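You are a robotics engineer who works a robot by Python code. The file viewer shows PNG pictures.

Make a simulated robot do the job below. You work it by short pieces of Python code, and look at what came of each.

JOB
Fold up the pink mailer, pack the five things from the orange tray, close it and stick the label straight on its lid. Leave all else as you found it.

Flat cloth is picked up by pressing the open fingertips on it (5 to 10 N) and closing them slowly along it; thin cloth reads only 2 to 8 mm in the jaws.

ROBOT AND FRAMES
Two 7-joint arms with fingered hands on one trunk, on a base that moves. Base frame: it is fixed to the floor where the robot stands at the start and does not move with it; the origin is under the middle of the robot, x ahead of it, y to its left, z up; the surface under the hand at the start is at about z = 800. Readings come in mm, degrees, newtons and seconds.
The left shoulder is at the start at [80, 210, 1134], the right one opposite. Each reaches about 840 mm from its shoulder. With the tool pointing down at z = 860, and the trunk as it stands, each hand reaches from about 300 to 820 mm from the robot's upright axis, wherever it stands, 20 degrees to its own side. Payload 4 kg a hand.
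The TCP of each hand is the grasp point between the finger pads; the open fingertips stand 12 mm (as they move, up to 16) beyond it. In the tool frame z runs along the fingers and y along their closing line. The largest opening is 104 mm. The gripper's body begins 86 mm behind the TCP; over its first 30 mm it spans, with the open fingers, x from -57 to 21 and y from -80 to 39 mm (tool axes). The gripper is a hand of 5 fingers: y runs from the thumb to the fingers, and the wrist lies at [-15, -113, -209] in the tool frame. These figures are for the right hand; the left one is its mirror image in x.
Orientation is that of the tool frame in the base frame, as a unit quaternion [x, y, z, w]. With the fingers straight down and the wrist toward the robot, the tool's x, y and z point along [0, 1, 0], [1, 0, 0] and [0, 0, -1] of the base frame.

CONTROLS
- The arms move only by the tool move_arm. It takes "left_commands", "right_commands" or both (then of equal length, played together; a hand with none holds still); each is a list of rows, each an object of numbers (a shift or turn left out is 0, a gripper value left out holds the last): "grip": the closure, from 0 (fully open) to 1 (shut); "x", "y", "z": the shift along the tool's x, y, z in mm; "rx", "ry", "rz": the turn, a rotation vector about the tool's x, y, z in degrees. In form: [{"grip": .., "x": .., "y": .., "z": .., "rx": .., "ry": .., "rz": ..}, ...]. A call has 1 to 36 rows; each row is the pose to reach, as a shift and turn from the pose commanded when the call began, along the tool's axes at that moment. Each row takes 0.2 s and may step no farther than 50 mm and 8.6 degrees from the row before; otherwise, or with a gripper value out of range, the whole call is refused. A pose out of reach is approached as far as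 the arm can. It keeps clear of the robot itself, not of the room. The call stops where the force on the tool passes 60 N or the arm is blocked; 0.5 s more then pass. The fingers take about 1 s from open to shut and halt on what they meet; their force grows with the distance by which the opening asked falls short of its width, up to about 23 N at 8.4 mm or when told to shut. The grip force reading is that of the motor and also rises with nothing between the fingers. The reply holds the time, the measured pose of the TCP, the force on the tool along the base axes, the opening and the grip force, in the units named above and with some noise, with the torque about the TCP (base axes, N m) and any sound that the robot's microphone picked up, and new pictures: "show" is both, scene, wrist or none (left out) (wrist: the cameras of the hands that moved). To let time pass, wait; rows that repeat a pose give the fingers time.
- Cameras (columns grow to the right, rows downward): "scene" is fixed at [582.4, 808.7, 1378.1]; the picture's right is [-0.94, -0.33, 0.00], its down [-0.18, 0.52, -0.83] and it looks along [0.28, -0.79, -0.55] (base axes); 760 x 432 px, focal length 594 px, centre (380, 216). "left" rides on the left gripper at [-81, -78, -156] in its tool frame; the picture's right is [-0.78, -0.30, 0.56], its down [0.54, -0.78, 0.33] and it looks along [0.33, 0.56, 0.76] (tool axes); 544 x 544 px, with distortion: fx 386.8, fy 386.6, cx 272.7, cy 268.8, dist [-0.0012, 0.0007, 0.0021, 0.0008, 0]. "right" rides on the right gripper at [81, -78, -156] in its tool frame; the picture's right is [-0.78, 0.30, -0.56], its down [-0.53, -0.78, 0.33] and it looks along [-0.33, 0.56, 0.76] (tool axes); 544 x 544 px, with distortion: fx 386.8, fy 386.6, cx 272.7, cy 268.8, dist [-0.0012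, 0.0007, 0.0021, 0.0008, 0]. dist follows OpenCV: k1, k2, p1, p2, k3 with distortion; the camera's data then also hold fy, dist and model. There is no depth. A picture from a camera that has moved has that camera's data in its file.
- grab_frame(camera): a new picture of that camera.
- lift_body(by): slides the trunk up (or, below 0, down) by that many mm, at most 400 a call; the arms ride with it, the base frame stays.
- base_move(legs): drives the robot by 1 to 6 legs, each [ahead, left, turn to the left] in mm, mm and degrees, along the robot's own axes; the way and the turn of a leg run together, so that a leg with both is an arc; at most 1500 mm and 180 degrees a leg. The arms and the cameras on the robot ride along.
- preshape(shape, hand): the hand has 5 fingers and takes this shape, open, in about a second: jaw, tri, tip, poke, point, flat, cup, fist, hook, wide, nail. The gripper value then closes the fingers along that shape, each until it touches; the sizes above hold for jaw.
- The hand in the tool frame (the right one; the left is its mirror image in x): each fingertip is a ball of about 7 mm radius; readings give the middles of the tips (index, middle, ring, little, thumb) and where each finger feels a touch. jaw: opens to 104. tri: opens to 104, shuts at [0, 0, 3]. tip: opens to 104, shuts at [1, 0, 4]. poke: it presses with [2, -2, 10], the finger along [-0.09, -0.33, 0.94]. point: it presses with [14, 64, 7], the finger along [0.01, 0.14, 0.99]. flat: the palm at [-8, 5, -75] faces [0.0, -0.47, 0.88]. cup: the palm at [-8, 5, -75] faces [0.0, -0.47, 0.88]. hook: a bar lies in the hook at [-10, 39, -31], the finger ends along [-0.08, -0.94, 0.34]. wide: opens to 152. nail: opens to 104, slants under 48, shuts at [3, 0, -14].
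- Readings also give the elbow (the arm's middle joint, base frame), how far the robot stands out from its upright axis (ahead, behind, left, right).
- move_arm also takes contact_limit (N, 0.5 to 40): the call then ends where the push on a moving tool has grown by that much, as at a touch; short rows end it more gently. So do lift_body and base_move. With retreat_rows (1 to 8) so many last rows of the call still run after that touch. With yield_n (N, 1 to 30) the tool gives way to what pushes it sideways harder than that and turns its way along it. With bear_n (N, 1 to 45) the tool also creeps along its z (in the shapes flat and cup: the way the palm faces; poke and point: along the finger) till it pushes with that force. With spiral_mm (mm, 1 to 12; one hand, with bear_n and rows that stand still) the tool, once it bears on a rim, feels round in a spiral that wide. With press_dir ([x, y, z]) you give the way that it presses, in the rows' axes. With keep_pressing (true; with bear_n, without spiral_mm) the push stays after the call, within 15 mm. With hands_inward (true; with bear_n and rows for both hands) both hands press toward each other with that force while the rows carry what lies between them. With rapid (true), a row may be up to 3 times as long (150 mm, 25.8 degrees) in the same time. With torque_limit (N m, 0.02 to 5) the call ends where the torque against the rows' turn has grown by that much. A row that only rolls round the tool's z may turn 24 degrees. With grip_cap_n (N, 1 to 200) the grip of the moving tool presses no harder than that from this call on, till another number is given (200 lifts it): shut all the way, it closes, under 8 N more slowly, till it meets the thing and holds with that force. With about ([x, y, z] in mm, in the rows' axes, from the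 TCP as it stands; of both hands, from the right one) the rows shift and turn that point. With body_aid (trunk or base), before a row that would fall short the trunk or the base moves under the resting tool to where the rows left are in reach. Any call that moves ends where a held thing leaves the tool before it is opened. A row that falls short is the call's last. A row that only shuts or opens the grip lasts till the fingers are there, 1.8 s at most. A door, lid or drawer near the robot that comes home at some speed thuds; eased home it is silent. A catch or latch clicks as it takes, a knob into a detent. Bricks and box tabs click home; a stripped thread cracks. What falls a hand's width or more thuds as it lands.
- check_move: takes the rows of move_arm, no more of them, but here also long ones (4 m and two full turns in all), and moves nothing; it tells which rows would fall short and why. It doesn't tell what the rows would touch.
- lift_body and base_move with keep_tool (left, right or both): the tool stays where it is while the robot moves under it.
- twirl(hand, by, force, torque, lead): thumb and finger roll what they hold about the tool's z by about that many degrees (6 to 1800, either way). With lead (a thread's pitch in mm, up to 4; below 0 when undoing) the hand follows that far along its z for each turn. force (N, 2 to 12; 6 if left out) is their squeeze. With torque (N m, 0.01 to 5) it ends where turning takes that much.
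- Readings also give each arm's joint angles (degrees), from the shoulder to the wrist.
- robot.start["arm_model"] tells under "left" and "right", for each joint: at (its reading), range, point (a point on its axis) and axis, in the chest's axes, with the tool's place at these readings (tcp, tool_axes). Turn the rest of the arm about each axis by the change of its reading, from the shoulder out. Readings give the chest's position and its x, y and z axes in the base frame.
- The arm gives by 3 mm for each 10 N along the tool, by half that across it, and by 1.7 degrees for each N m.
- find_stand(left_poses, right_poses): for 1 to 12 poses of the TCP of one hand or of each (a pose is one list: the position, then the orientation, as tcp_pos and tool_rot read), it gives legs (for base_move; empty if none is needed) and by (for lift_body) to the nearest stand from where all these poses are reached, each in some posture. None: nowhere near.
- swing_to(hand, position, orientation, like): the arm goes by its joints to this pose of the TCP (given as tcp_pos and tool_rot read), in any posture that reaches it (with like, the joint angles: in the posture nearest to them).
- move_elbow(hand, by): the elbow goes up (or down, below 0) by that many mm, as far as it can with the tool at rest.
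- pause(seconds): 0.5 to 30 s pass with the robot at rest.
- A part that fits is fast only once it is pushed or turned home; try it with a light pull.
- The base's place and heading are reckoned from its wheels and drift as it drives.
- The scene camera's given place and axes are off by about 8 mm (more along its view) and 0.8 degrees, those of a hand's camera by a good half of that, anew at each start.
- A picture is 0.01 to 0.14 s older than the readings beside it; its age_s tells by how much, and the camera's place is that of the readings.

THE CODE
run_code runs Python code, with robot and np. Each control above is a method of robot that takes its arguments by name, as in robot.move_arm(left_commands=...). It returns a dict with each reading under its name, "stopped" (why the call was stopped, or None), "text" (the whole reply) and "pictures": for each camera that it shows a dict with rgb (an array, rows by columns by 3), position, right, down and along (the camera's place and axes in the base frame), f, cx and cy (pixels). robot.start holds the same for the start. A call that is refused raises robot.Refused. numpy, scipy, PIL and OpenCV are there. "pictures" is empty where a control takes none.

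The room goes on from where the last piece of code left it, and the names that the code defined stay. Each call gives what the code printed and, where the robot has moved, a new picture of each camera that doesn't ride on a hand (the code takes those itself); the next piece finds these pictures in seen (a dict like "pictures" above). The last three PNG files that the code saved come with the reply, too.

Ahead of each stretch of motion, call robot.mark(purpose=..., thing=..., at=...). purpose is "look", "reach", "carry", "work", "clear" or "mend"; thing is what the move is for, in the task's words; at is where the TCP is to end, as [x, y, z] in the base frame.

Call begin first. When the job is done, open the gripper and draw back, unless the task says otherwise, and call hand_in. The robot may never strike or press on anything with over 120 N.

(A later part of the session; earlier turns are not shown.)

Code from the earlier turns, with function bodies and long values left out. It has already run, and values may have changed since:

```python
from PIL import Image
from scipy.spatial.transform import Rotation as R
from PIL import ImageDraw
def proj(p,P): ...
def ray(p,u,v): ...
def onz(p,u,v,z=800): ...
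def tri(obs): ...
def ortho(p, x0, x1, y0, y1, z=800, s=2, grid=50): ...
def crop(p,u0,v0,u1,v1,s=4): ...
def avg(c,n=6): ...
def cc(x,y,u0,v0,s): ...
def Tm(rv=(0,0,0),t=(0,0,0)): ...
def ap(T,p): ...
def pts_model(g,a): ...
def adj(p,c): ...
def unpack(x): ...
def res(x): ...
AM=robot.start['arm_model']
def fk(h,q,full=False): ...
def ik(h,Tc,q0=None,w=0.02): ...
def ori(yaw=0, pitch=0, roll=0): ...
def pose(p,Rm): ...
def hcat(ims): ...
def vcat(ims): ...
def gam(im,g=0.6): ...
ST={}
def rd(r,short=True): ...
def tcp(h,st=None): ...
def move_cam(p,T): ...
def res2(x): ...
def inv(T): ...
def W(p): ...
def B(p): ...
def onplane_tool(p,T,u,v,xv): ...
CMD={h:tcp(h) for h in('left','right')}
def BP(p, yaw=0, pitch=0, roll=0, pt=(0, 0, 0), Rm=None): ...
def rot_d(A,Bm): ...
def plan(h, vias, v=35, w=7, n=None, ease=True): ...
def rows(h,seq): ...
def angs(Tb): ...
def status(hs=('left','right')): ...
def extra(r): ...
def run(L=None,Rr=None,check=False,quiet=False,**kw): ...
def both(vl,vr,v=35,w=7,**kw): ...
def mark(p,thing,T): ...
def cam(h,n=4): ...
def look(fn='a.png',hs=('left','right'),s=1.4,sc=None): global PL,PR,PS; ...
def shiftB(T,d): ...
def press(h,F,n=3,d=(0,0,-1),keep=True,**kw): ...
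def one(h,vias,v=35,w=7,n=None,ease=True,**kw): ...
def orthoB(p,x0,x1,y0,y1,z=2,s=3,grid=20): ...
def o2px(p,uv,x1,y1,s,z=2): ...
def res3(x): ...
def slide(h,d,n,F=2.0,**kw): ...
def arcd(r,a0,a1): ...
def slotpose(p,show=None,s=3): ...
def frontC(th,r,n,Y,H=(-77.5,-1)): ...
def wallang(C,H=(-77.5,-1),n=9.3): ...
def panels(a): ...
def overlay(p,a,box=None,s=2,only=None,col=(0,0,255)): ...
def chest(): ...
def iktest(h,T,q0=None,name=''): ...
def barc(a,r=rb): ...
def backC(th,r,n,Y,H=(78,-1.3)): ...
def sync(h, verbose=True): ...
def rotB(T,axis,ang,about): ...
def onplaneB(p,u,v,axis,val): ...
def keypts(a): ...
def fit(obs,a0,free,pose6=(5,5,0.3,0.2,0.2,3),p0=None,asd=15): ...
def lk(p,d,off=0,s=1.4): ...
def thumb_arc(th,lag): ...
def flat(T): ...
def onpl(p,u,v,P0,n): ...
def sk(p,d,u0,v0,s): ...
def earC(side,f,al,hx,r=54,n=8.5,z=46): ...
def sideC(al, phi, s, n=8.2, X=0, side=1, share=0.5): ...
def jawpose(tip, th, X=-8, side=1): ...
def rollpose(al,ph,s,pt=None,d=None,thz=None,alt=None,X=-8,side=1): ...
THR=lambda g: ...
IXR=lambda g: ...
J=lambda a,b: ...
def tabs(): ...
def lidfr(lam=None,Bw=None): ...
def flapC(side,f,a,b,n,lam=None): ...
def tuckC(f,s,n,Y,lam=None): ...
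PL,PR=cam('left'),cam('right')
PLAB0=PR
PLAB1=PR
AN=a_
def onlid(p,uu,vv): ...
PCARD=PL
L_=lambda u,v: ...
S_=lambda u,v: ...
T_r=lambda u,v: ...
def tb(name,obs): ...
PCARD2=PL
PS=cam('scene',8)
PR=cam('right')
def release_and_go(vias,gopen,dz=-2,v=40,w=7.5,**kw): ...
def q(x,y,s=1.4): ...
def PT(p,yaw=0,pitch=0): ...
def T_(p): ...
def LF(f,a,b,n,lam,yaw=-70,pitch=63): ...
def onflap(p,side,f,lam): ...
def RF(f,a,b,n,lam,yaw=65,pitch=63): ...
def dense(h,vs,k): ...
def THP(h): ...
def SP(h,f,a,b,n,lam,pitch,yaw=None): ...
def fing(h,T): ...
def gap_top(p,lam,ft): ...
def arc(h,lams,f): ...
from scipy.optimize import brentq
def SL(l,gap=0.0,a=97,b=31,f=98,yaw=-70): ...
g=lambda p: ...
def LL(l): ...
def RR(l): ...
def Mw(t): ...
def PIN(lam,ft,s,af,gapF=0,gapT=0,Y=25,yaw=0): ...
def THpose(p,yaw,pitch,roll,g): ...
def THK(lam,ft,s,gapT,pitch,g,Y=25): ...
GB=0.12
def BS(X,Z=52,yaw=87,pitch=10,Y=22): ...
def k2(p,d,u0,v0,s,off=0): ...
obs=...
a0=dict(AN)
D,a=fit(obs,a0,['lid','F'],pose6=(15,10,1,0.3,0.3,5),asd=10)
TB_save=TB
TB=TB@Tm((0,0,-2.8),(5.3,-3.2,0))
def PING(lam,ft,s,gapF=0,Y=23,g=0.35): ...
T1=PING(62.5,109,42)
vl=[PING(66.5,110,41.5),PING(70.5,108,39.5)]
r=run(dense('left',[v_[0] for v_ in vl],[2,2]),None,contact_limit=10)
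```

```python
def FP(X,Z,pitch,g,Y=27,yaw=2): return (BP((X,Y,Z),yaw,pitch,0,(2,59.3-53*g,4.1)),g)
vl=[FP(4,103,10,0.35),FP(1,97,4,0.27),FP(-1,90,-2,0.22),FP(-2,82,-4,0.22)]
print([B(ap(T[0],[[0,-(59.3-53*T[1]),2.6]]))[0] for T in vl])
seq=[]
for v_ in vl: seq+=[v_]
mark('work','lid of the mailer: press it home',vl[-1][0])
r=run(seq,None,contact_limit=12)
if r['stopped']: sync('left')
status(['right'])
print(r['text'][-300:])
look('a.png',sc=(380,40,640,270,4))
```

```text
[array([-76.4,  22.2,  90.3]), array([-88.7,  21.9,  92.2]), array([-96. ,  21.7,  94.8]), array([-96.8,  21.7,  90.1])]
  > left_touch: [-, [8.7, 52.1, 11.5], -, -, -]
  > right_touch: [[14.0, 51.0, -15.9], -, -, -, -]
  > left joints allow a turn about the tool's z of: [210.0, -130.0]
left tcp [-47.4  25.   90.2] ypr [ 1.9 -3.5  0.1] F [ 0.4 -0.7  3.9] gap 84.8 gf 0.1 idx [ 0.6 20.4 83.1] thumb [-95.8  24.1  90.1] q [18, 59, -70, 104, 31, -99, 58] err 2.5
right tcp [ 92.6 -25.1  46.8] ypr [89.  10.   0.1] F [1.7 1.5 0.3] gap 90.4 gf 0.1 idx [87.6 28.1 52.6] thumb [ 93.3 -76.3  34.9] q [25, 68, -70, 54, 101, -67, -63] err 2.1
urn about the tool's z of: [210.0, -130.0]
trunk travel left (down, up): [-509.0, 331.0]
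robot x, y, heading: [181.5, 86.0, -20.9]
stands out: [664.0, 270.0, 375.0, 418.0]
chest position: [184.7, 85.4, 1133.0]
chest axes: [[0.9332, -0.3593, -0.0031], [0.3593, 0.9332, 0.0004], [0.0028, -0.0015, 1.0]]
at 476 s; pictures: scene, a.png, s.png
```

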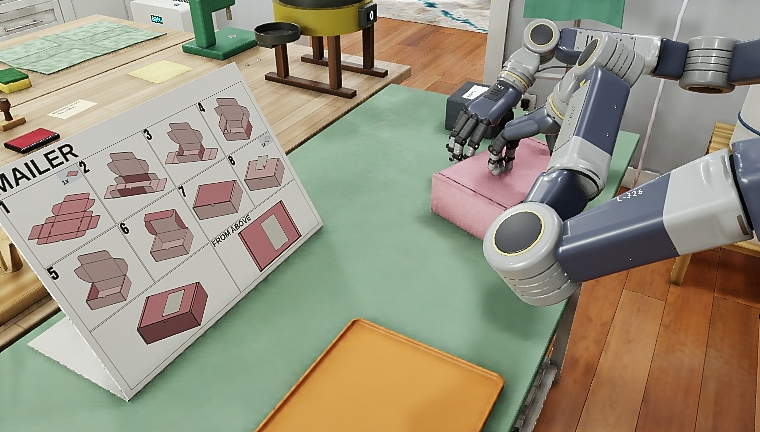

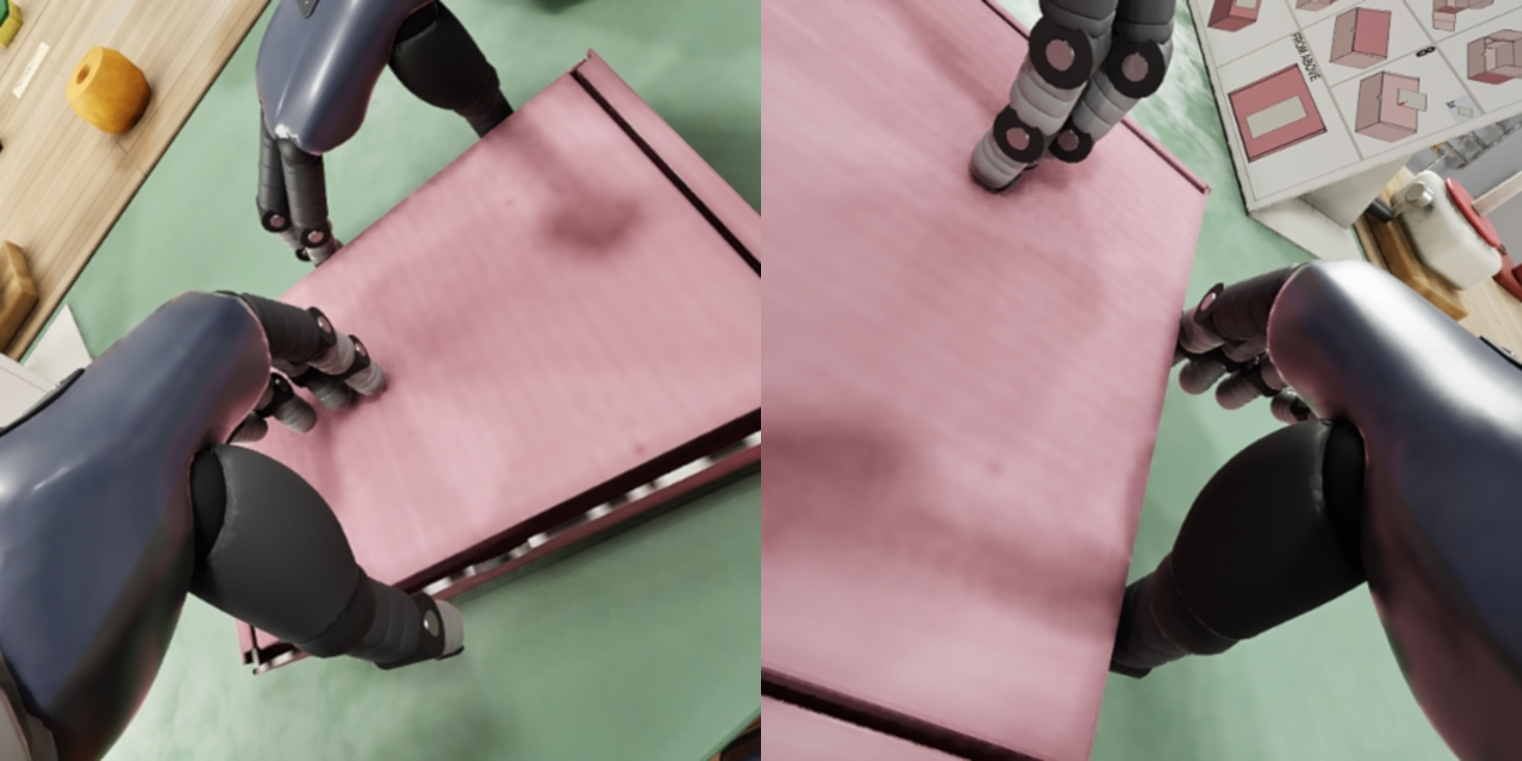

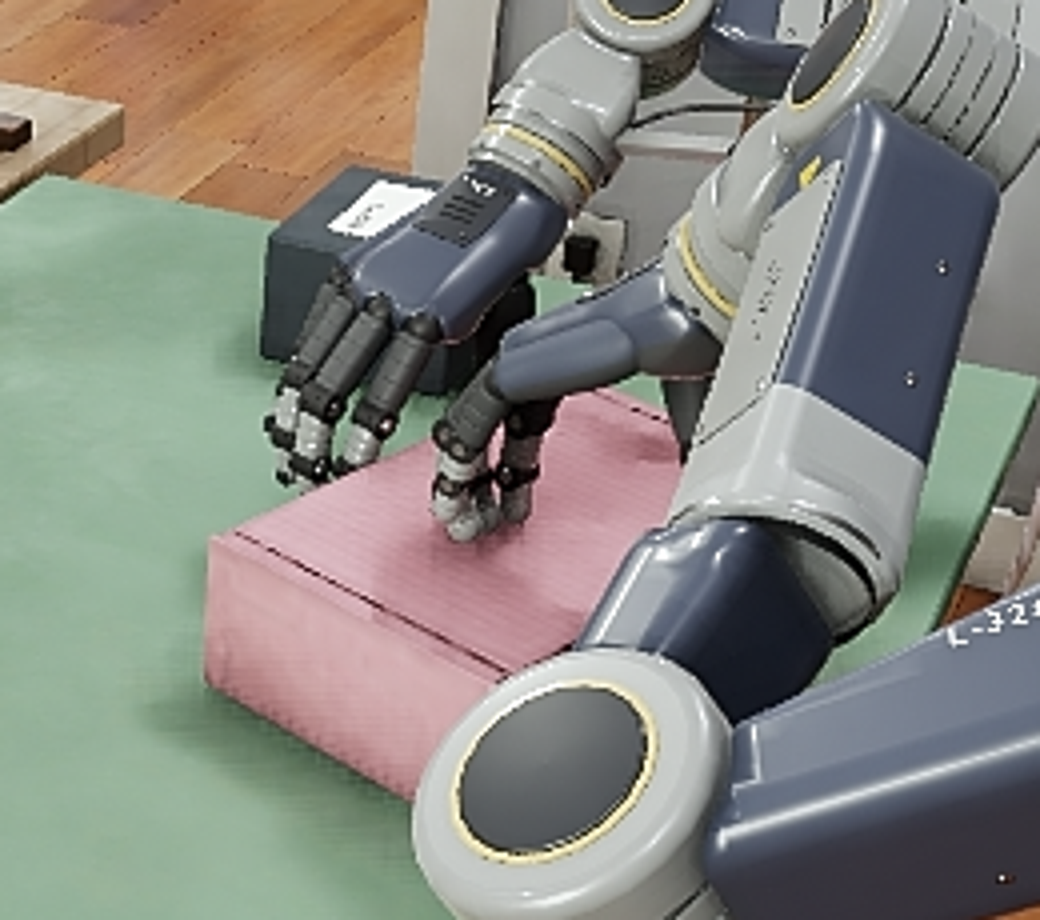

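```python
r=press('left',10,n=4,keep=False)
print([l for l in r['text'].split('\n') if 'sound' in l or 'click' in l])
sync('left')
look('a.png',sc=(380,40,640,270,4))
```

```text
> left_mean force: [0.84, -1.06, 5.46]
  > left_touch: [-, [7.7, 49.0, 11.5], -, -, -]
  > right_mean force: [1.54, -0.24, 0.46]
  > right_touch: [[14.5, 48.6, -15.3], -, -, -, -]
  > left joints allow a turn about the tool's z of: [210.0, -130.0]
left tcp [-46.2  24.8  87.8] ypr [ 1.8 -2.9  0.1] F [ 1.  -0.7  9.1] gap 83.2 gf 0.0 idx [ 1.9 20.2 81.3] thumb [-94.6  24.   87.1] q [18, 59, -70, 104, 30, -98, 58] err 0.0
[]
sync left cmd-measured [-2.3 -1.1 -4.7] 1.17 cmd-tracked [-2.3 -1.1 -4.7] 1.17
at 477 s; pictures: scene, a.png, s.png
```

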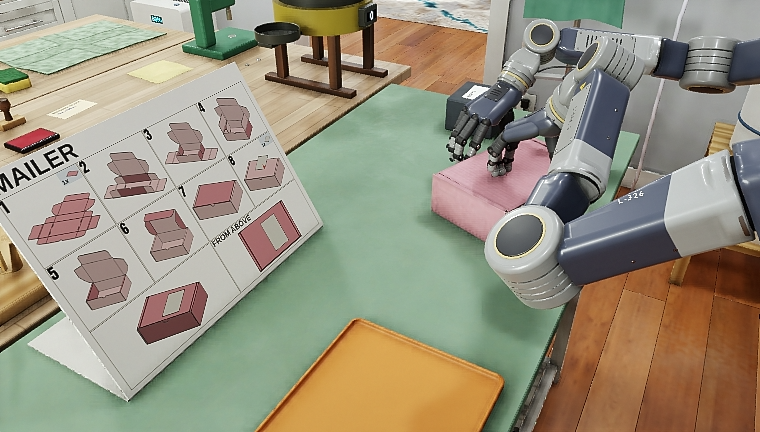

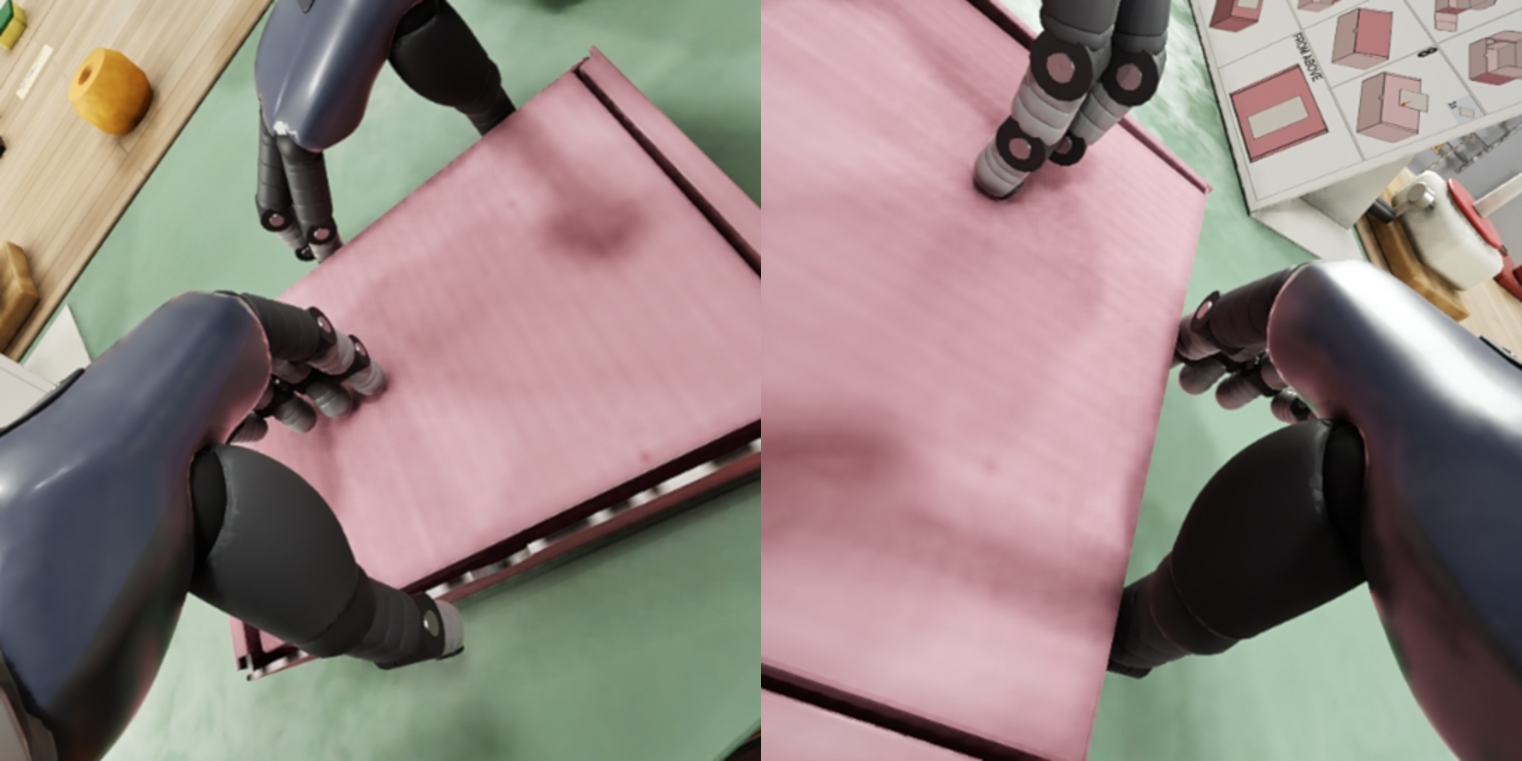

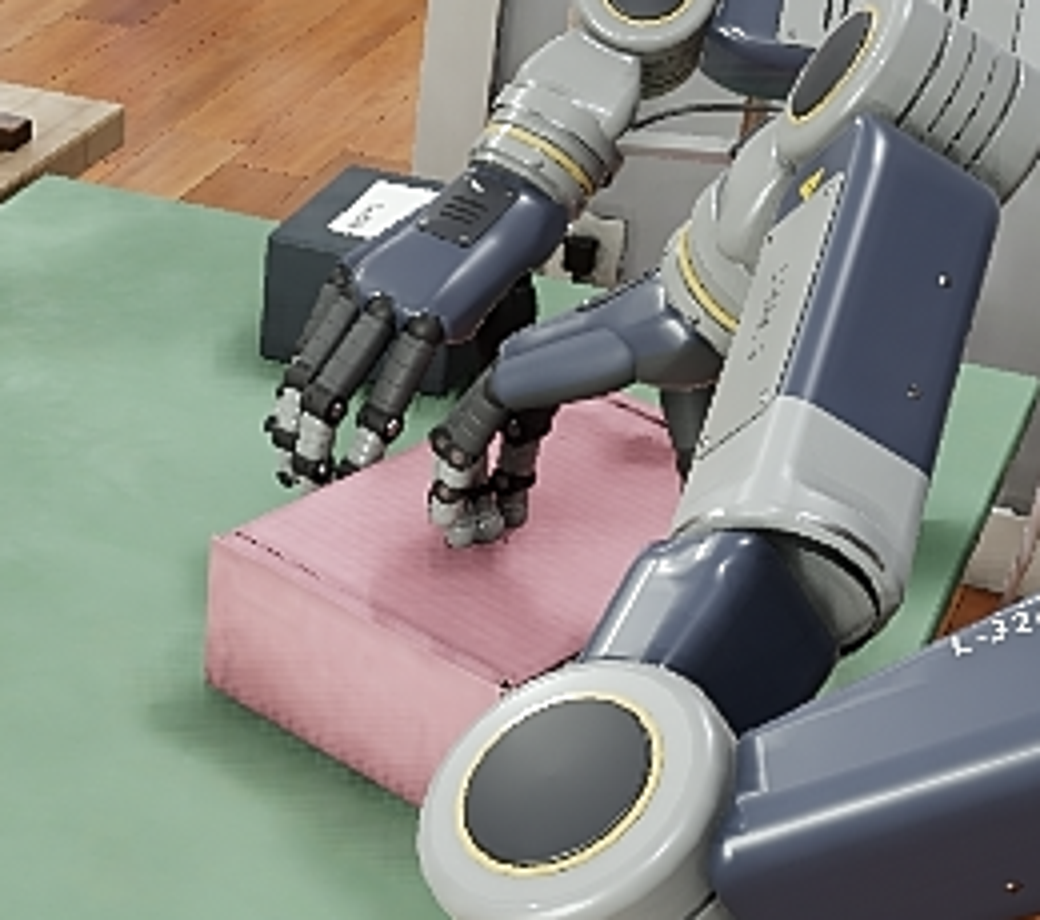

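```python
PCARD3=PR
hcat([Image.fromarray(p['rgb']).resize((760,760),Image.BICUBIC) for p in (PCARD,PCARD2)]).save('a.png')
hcat([Image.fromarray(p['rgb']).resize((760,760),Image.BICUBIC) for p in (PLAB0,PLAB1)]).save('b.png')
crop(PS,0,50,330,400,3).save('s.png')
```

```text
at 477 s; pictures: a.png, b.png, s.png
```

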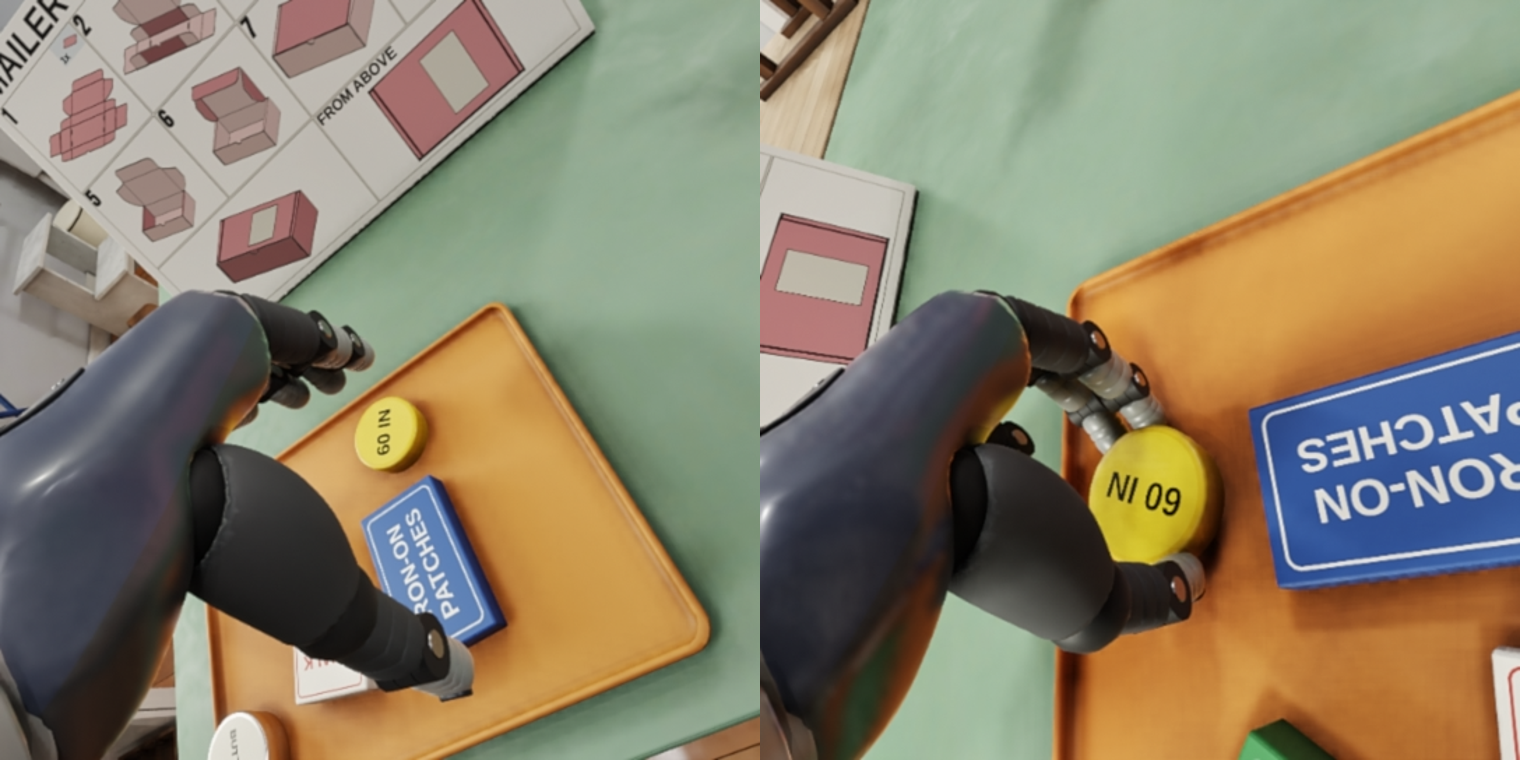

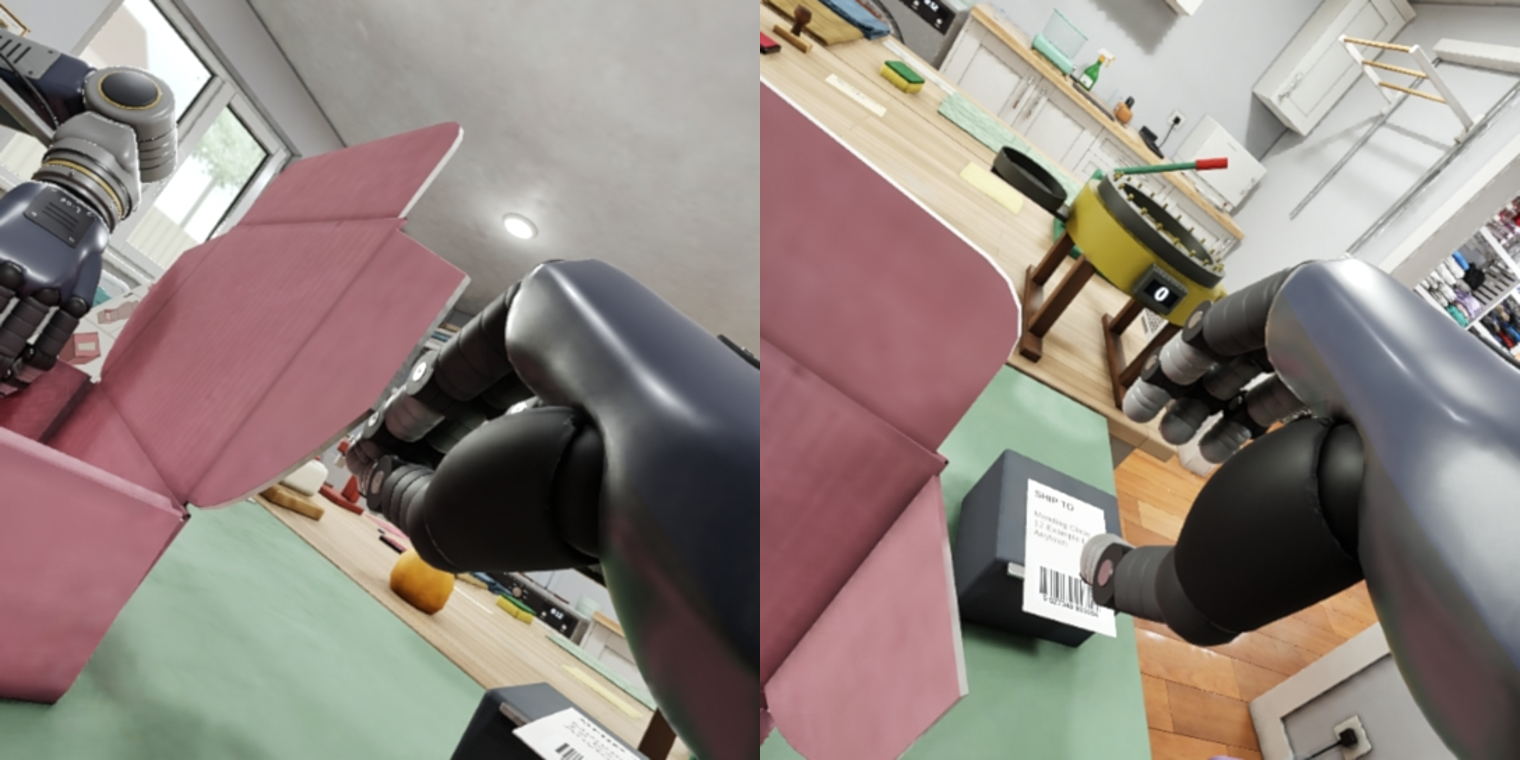

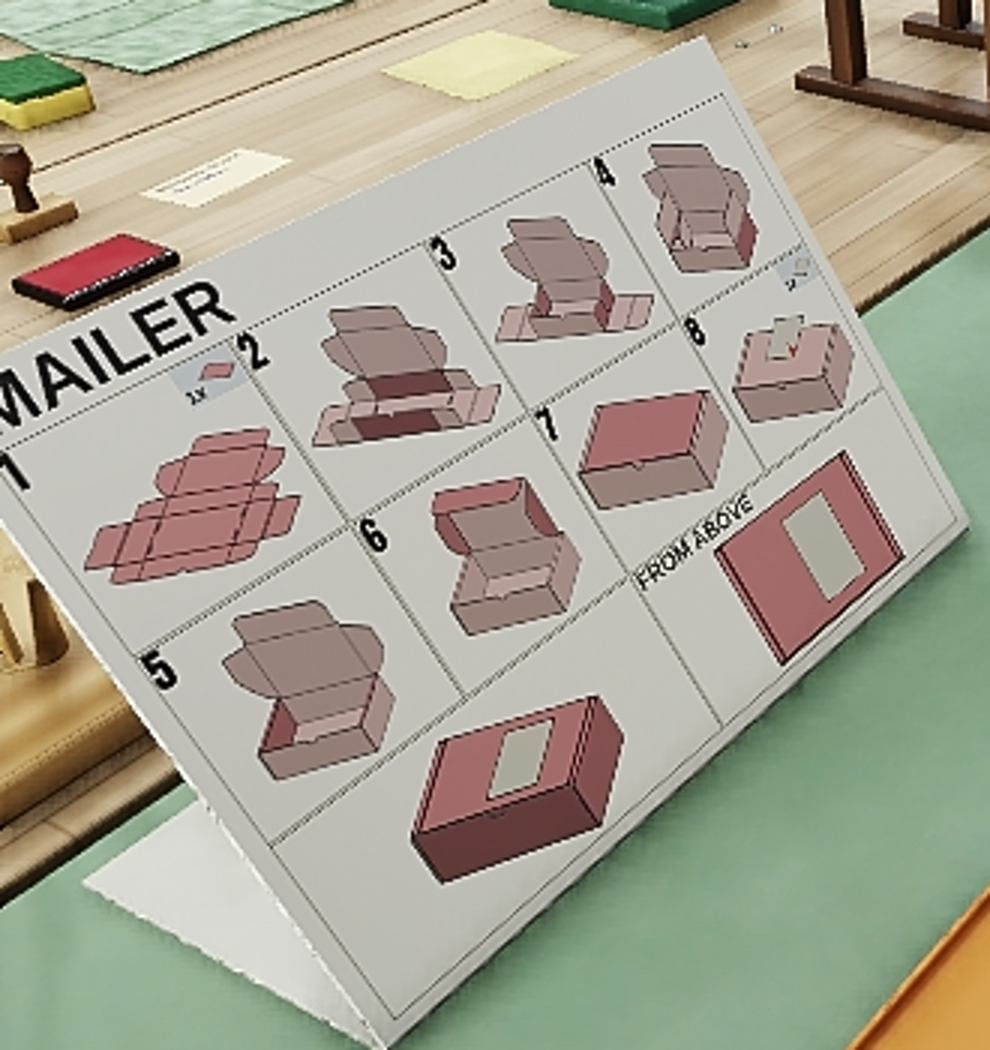

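```python
import cv2
def rect(p,pts,s,out=3):
    src=np.float32([[x/s-.5,y/s-.5] for x,y in pts]); m=15
    dst=np.float32([[m,m],[m+245,m],[m+245,m+158],[m,m+158]])*out
    Hm=cv2.getPerspectiveTransform(src,dst)
    im=Image.fromarray(cv2.warpPerspective(p['rgb'],Hm,(int((245+2*m)*out),int((158+2*m)*out)),flags=cv2.INTER_CUBIC)); d=ImageDraw.Draw(im)
    for y in range(-100,101,20): d.line([((m+122.5+y)*out,0),((m+122.5+y)*out,20)],fill=(0,0,255)); d.text(((m+122.5+y)*out+2,20),str(y),fill=(0,0,255))
    return im
s_=760/544
a=rect(PCARD,[(369,93),(477,-8),(525,69),(420,160)],s_)
b=rect(PS,[(715,550+150),(845,450+150),(906,556+150),(782,665+150)],3)
hcat([a,b]).save('a.png')
hcat([crop(PS,440,70,540,145,8),crop(PLAB1,130,310,270,470,4)]).save('b.png')
```

```text
at 477 s; pictures: a.png, b.png
```

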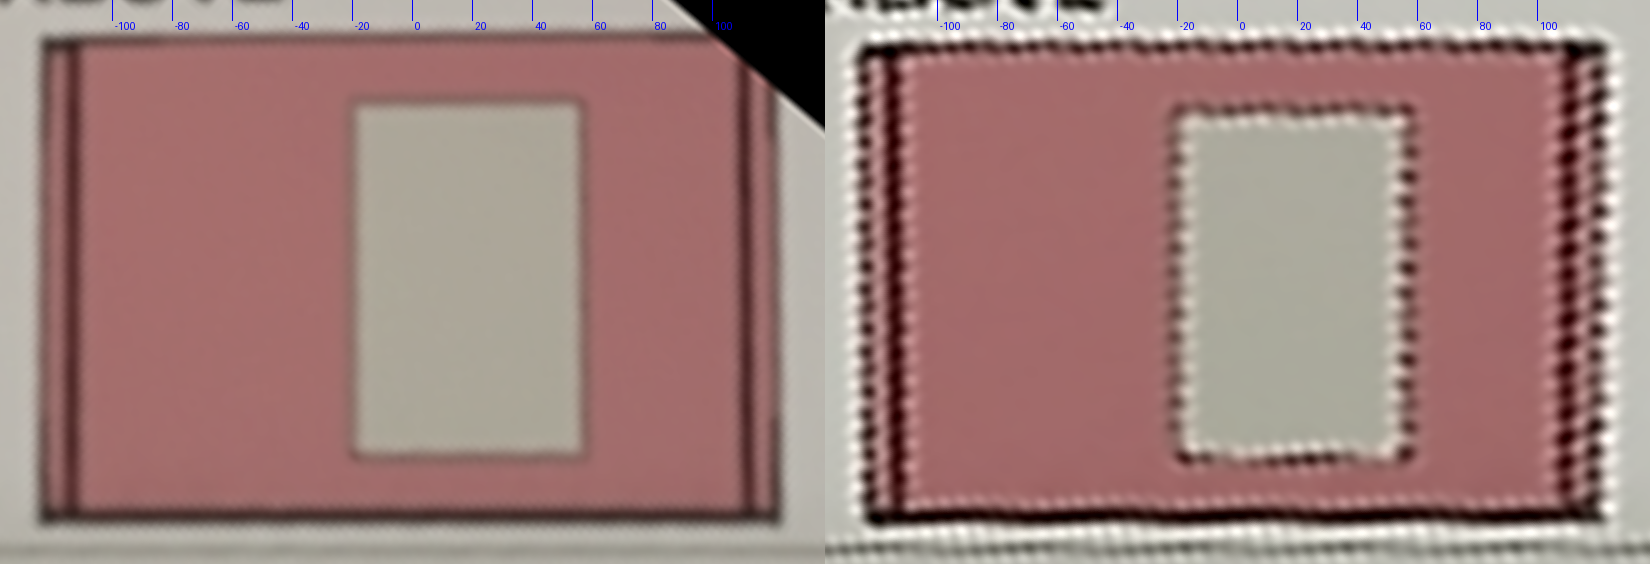

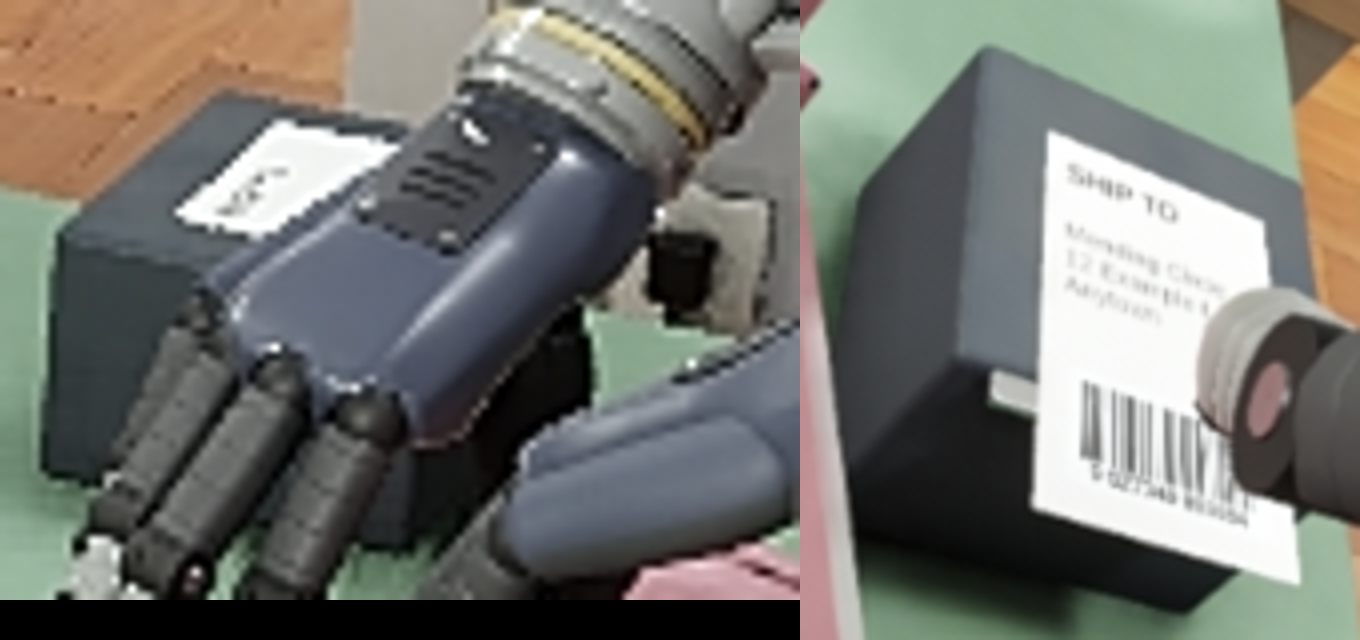

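```python
LA=np.array([691,-367,880.]); LB=np.array([802,-387,880.]); ex=(LB-LA)/np.linalg.norm(LB-LA); ey=np.array([-ex[1],ex[0],0])
TLB=pose(LA-38*ey,np.column_stack([ex,ey,[0,0,1]]))   # label frame: origin at the middle of its free end
def LP(p,yaw=0,pitch=65): return TLB@pose(np.asarray(p,float),ori(yaw,pitch,0))
print('label end in B',B(TLB[:3,3]),np.degrees(np.arctan2(*(inv(TB)@TLB)[[1,0],0])))
TWL=BP((40,120,135),-70,0)
vl=[(shiftB(CMD['left'],(2,2,22)),0.22),(BP((0,70,135),-30,0),0.45),(TWL,0.7)]
vr=[(shiftB(CMD['right'],(10,0,25)),GB),(BP((100,-45,130),84,14),0.25),(BP((85,-170,150),50,40),0.4),(LP((-62,0,14),0,62),0.5)]
n=max(len(plan('left',vl,35,7.5)),len(plan('right',vr,35,7.5)))
sl=plan('left',vl,n=n-3); sr=plan('right',vr,n=n)
r=run(sl,sr,check=True)
qq=None
for T,g_ in vr+[(LP((12,0,0)),0),(BP((-48,-18,125),0,65),0),(BP((-48,-18,96),0,58),0)]: qq=iktest('right',T,qq); print('   cam',B(ap(T,[[81,-78,-156]]))[0])
print(B(chest()[:3,3]))
```

```text
label end in B [ 171.4 -237.5   79.5] 19.90598960784035
CHECK 15 every row is in reach
left fingertips at the last pose, as now bent (base frame): [[736.0, -75.0, 932.0], [753.0, -77.0, 932.0], [769.0, -81.0, 936.0], [783.0, -83.0, 950.0], [758.0, 18.0, 933.0]]
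right fingertips at the last pose, as now bent (base frame): [[652.0, -393.0, 939.0], [649.0, -409.0, 939.0], [643.0, -424.0, 941.0], [625.0, -438.0, 946.0], [601.0, -390.0, 846.0]]
 [ 23.  71. -68.  51. 103. -70. -63.] err 0.0 elbow [-130. -346.  229.] wrist [ 114. -172.  258.]
   cam [  18.4 -126.7  212.2]
 [ 30.  73. -66.  60. 103. -69. -55.] err 0.0 elbow [-139. -379.  238.] wrist [  98. -206.  306.]
   cam [   7.6 -149.3  262.5]
 [ 66.  43. -62.  95.  88. -49. -44.] err 0.0 elbow [-303. -436.  108.] wrist [ -46. -349.  237.]
   cam [ -79.9 -240.5  219.4]
 [ 72.   9. -51.  91. 103. -31. -91.] err 0.0 elbow [-395. -298.   35.] wrist [-106. -354.   92.]
   cam [ -78.5 -241.8   97.8]
 [  45.   20.  -35.   74.  130.  -25. -116.] err 0.0 elbow [-335. -319.   45.] wrist [ -36. -328.   65.]
   cam [  -8.9 -216.6   74.7]
 [  66.  -65.  -53.  107.  119.  -36. -171.] err 14.4 elbow [-561.  -35.  217.] wrist [-281.  -55.  109.]
   cam [-222.3   63.   120.2]
 [  66.  -65.  -54.  107.  119.  -28. -171.] err 12.8 elbow [-562.  -36.  216.] wrist [-281.  -53.  110.]
   cam [-221.6   63.   112.5]
[-507.1  -64.5  332.5]
at 477 s; pictures: scene
```

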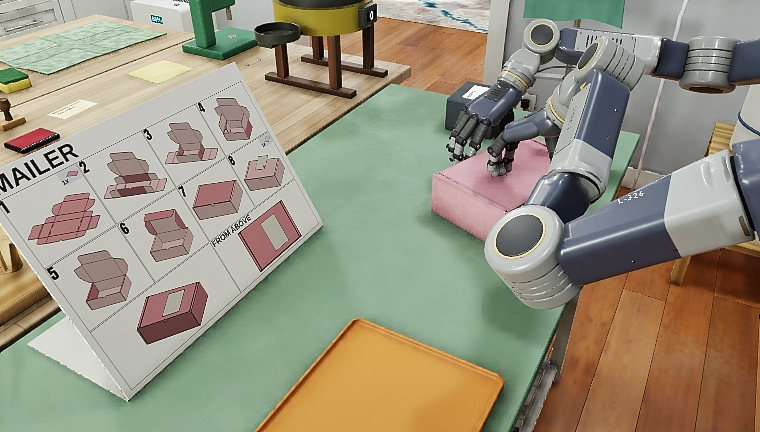

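```python
def sols(h,T,N=40,Tch=None):
    Tch=chest() if Tch is None else Tch
    rng=np.random.default_rng(0); lo,hi=np.array(AM[h]['range']).T; out=[]
    for i in range(N):
        q,e=ik(h,inv(Tch)@T,rng.uniform(lo+5,hi-5),w=0.002)
        if e<0.5:
            _,pt=fk(h,q,True); out.append((q,B(ap(Tch,pt[3]))))
    return out
TPl=BP((-48,-18,100),0,60)
for q_,el in sols('right',TPl)[:16]: print(q_.round(0),el.round(0))
def pr(T): return [float(x) for x in T[:3,3]]+[float(x) for x in R.from_matrix(T[:3,:3]).as_quat()]
r=robot.find_stand(right_poses=[pr(TPl),pr(BP((-45,-18,140),0,65))]); print(r['text'])
r=robot.find_stand(right_poses=[pr(TPl),pr(BP((-45,-18,140),0,65)),pr(LP((12,0,0)))]); print(r['text'])
```

```text
[ 29. -16. -70. 104.  72.  47. -94.] [-490. -246.   47.]
[ 58. -55. -61. 104. -16.  25. -31.] [-576.  -83.  166.]
[-75.  -4.  20. 104. -92. -64.  82.] [-409. -298.   35.]
[ 52. -46. -65. 104.  12.  24. -53.] [-572. -120.  131.]
[  40.   17. -109.  104.  -79.  -80.   84.] [-326. -325.   48.]
[-96.  84. 141. 104. -80.  55.  10.] [-490.   27.  319.]
[ 60. -58. -59. 104. 153. -26. 158.] [-575.  -68.  183.]
[  8.  -7. -57. 104.  82.  56. -97.] [-447. -277.   37.]
[-69.  -4.  14. 104.  88.  64. -98.] [-411. -297.   35.]
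[ 60. -58. -59. 104. 154. -26. 157.] [-575.  -69.  181.]
[-55.  -4.   0. 104.  87.  63. -98.] [-415. -295.   35.]
[ 55. -51. -63. 104.  -4.  24. -40.] [-576.  -99.  151.]
[ -5.  -5. -46. 104.  84.  59. -97.] [-436. -284.   35.]
[-98.  83. 140. 104. -78.  53.   9.] [-498.   24.  312.]
[ -94.   86.  143.  104.   98.  -57. -170.] [-480.   30.  327.]
[-99.  83. 139. 104. -77.  52.   9.] [-501.   22.  309.]
legs: []
by: 0.0
legs: []
by: 0.0
at 477 s; pictures: scene
```

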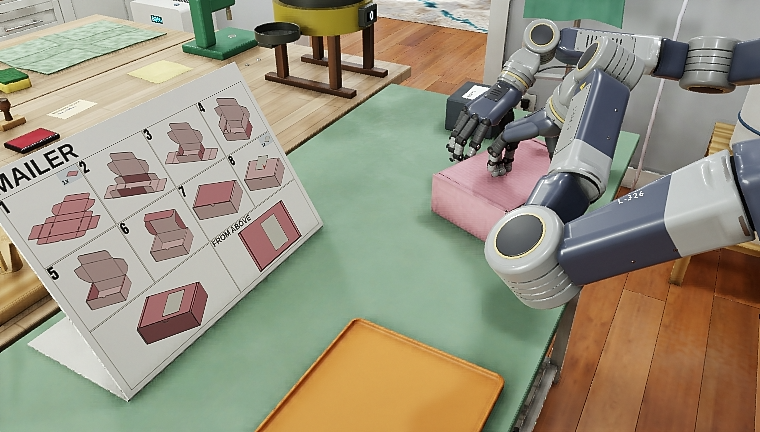

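```python
mark('reach','label',LP((12,0,0)))
r=run(sl,sr,grip_cap_n=200)
print(B(ST['right_elbow']),B(ST['left_elbow']))
look('a.png',sc=(400,40,660,270,4))
```

```text
> left joints allow a turn about the tool's z of: [60.0, -200.0]
  > right joints allow a turn about the tool's z of: [20.0, -310.0]
left tcp [ 41.4 120.9 136.2] ypr [-70.    0.   -0.1] F [ 0.5  0.5 -0.7] gap 31.9 gf 0.0 idx [ 44.   98.1 132.7] thumb [ 33.2 142.8 133.3] q [26, 72, -54, 65, 85, -87, -48] err 2.1
right tcp [ 113.4 -259.4   92. ] ypr [19.8 62.   0. ] F [ 0.6 -0.3 -1.2] gap 52.1 gf 0.0 idx [ 129.3 -247.3  118.7] thumb [ 101.  -264.1   61.2] q [80, 11, -61, 92, 106, -29, -92] err 1.8
[-398.8 -308.8   37. ] [-245.8  332.1  226. ]
at 481 s; pictures: scene, a.png, s.png
```

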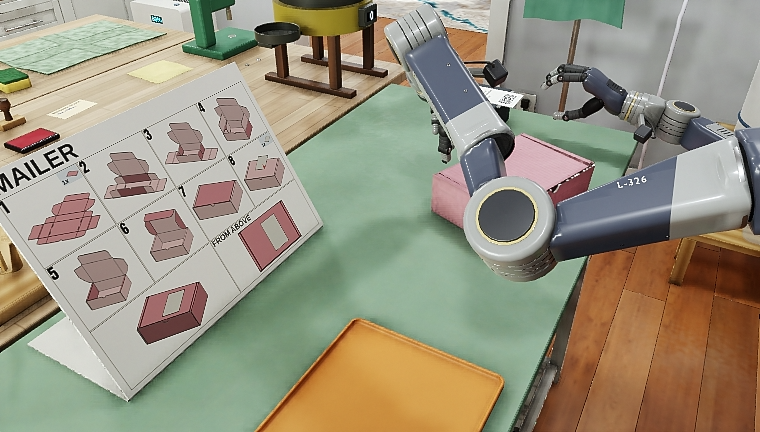

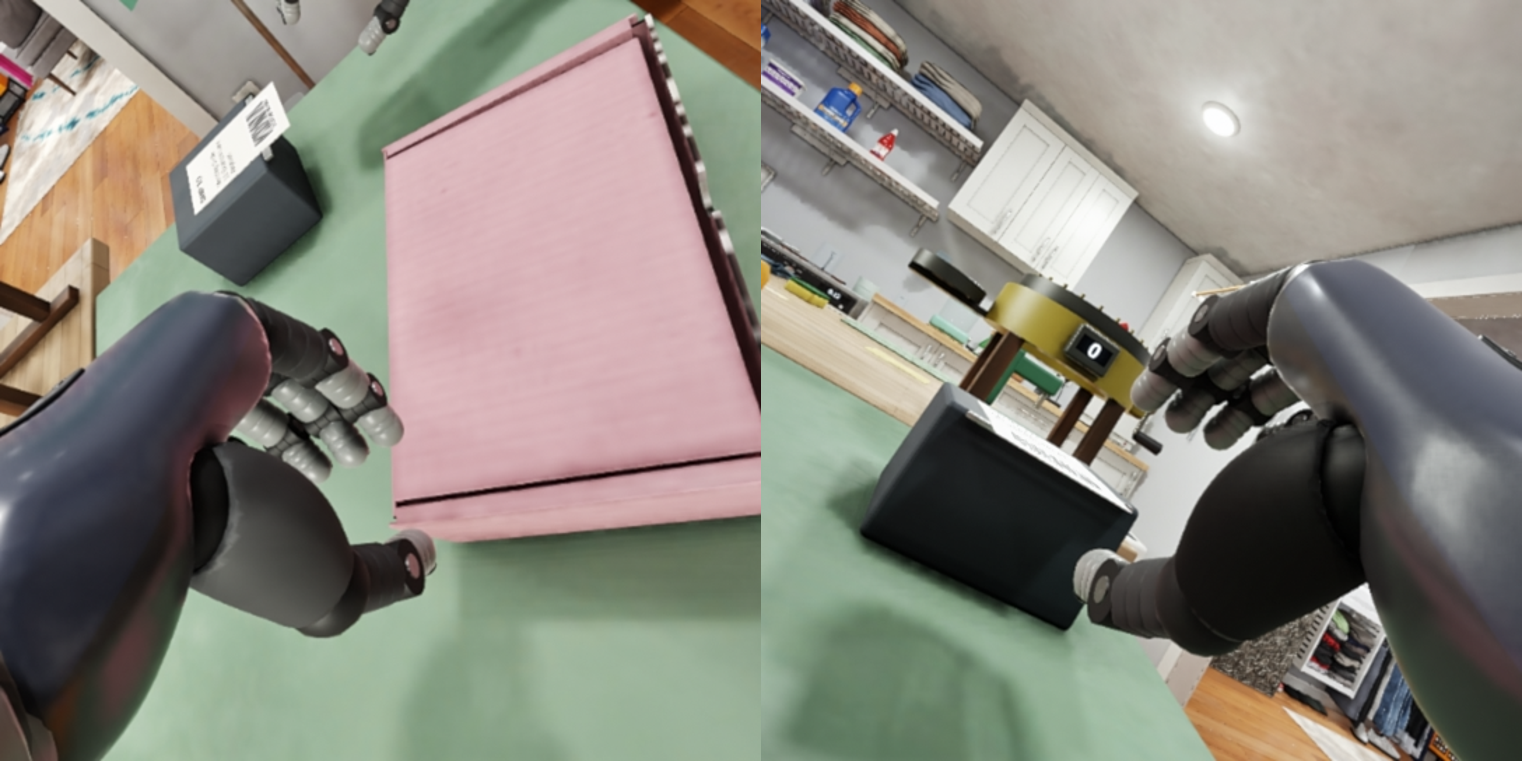

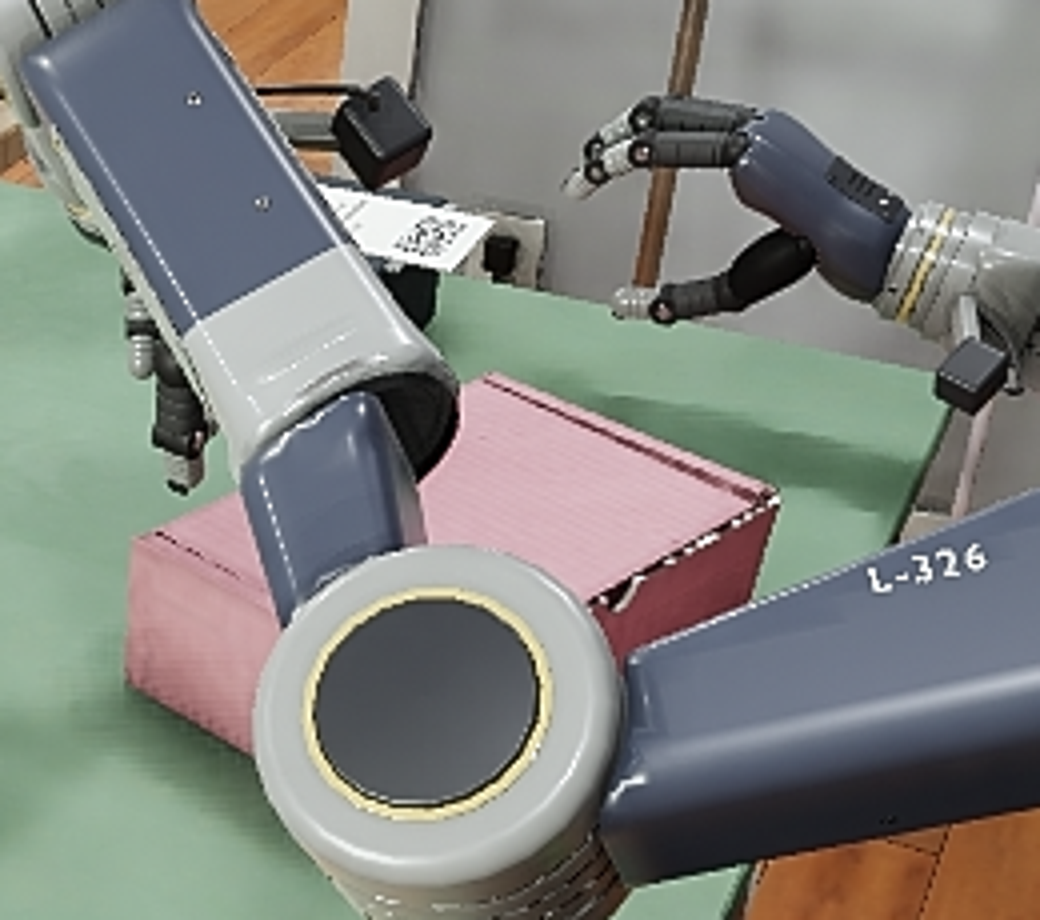

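```python
PLB_L,PLB_R,PLB_S=PL,PR,PS
hcat([crop(PL,110,45,240,175,6),crop(PR,130,270,280,400,6)]).save('a.png')
crop(PS,470,75,540,125,12).save('b.png')
```

```text
at 481 s; pictures: a.png, b.png
```

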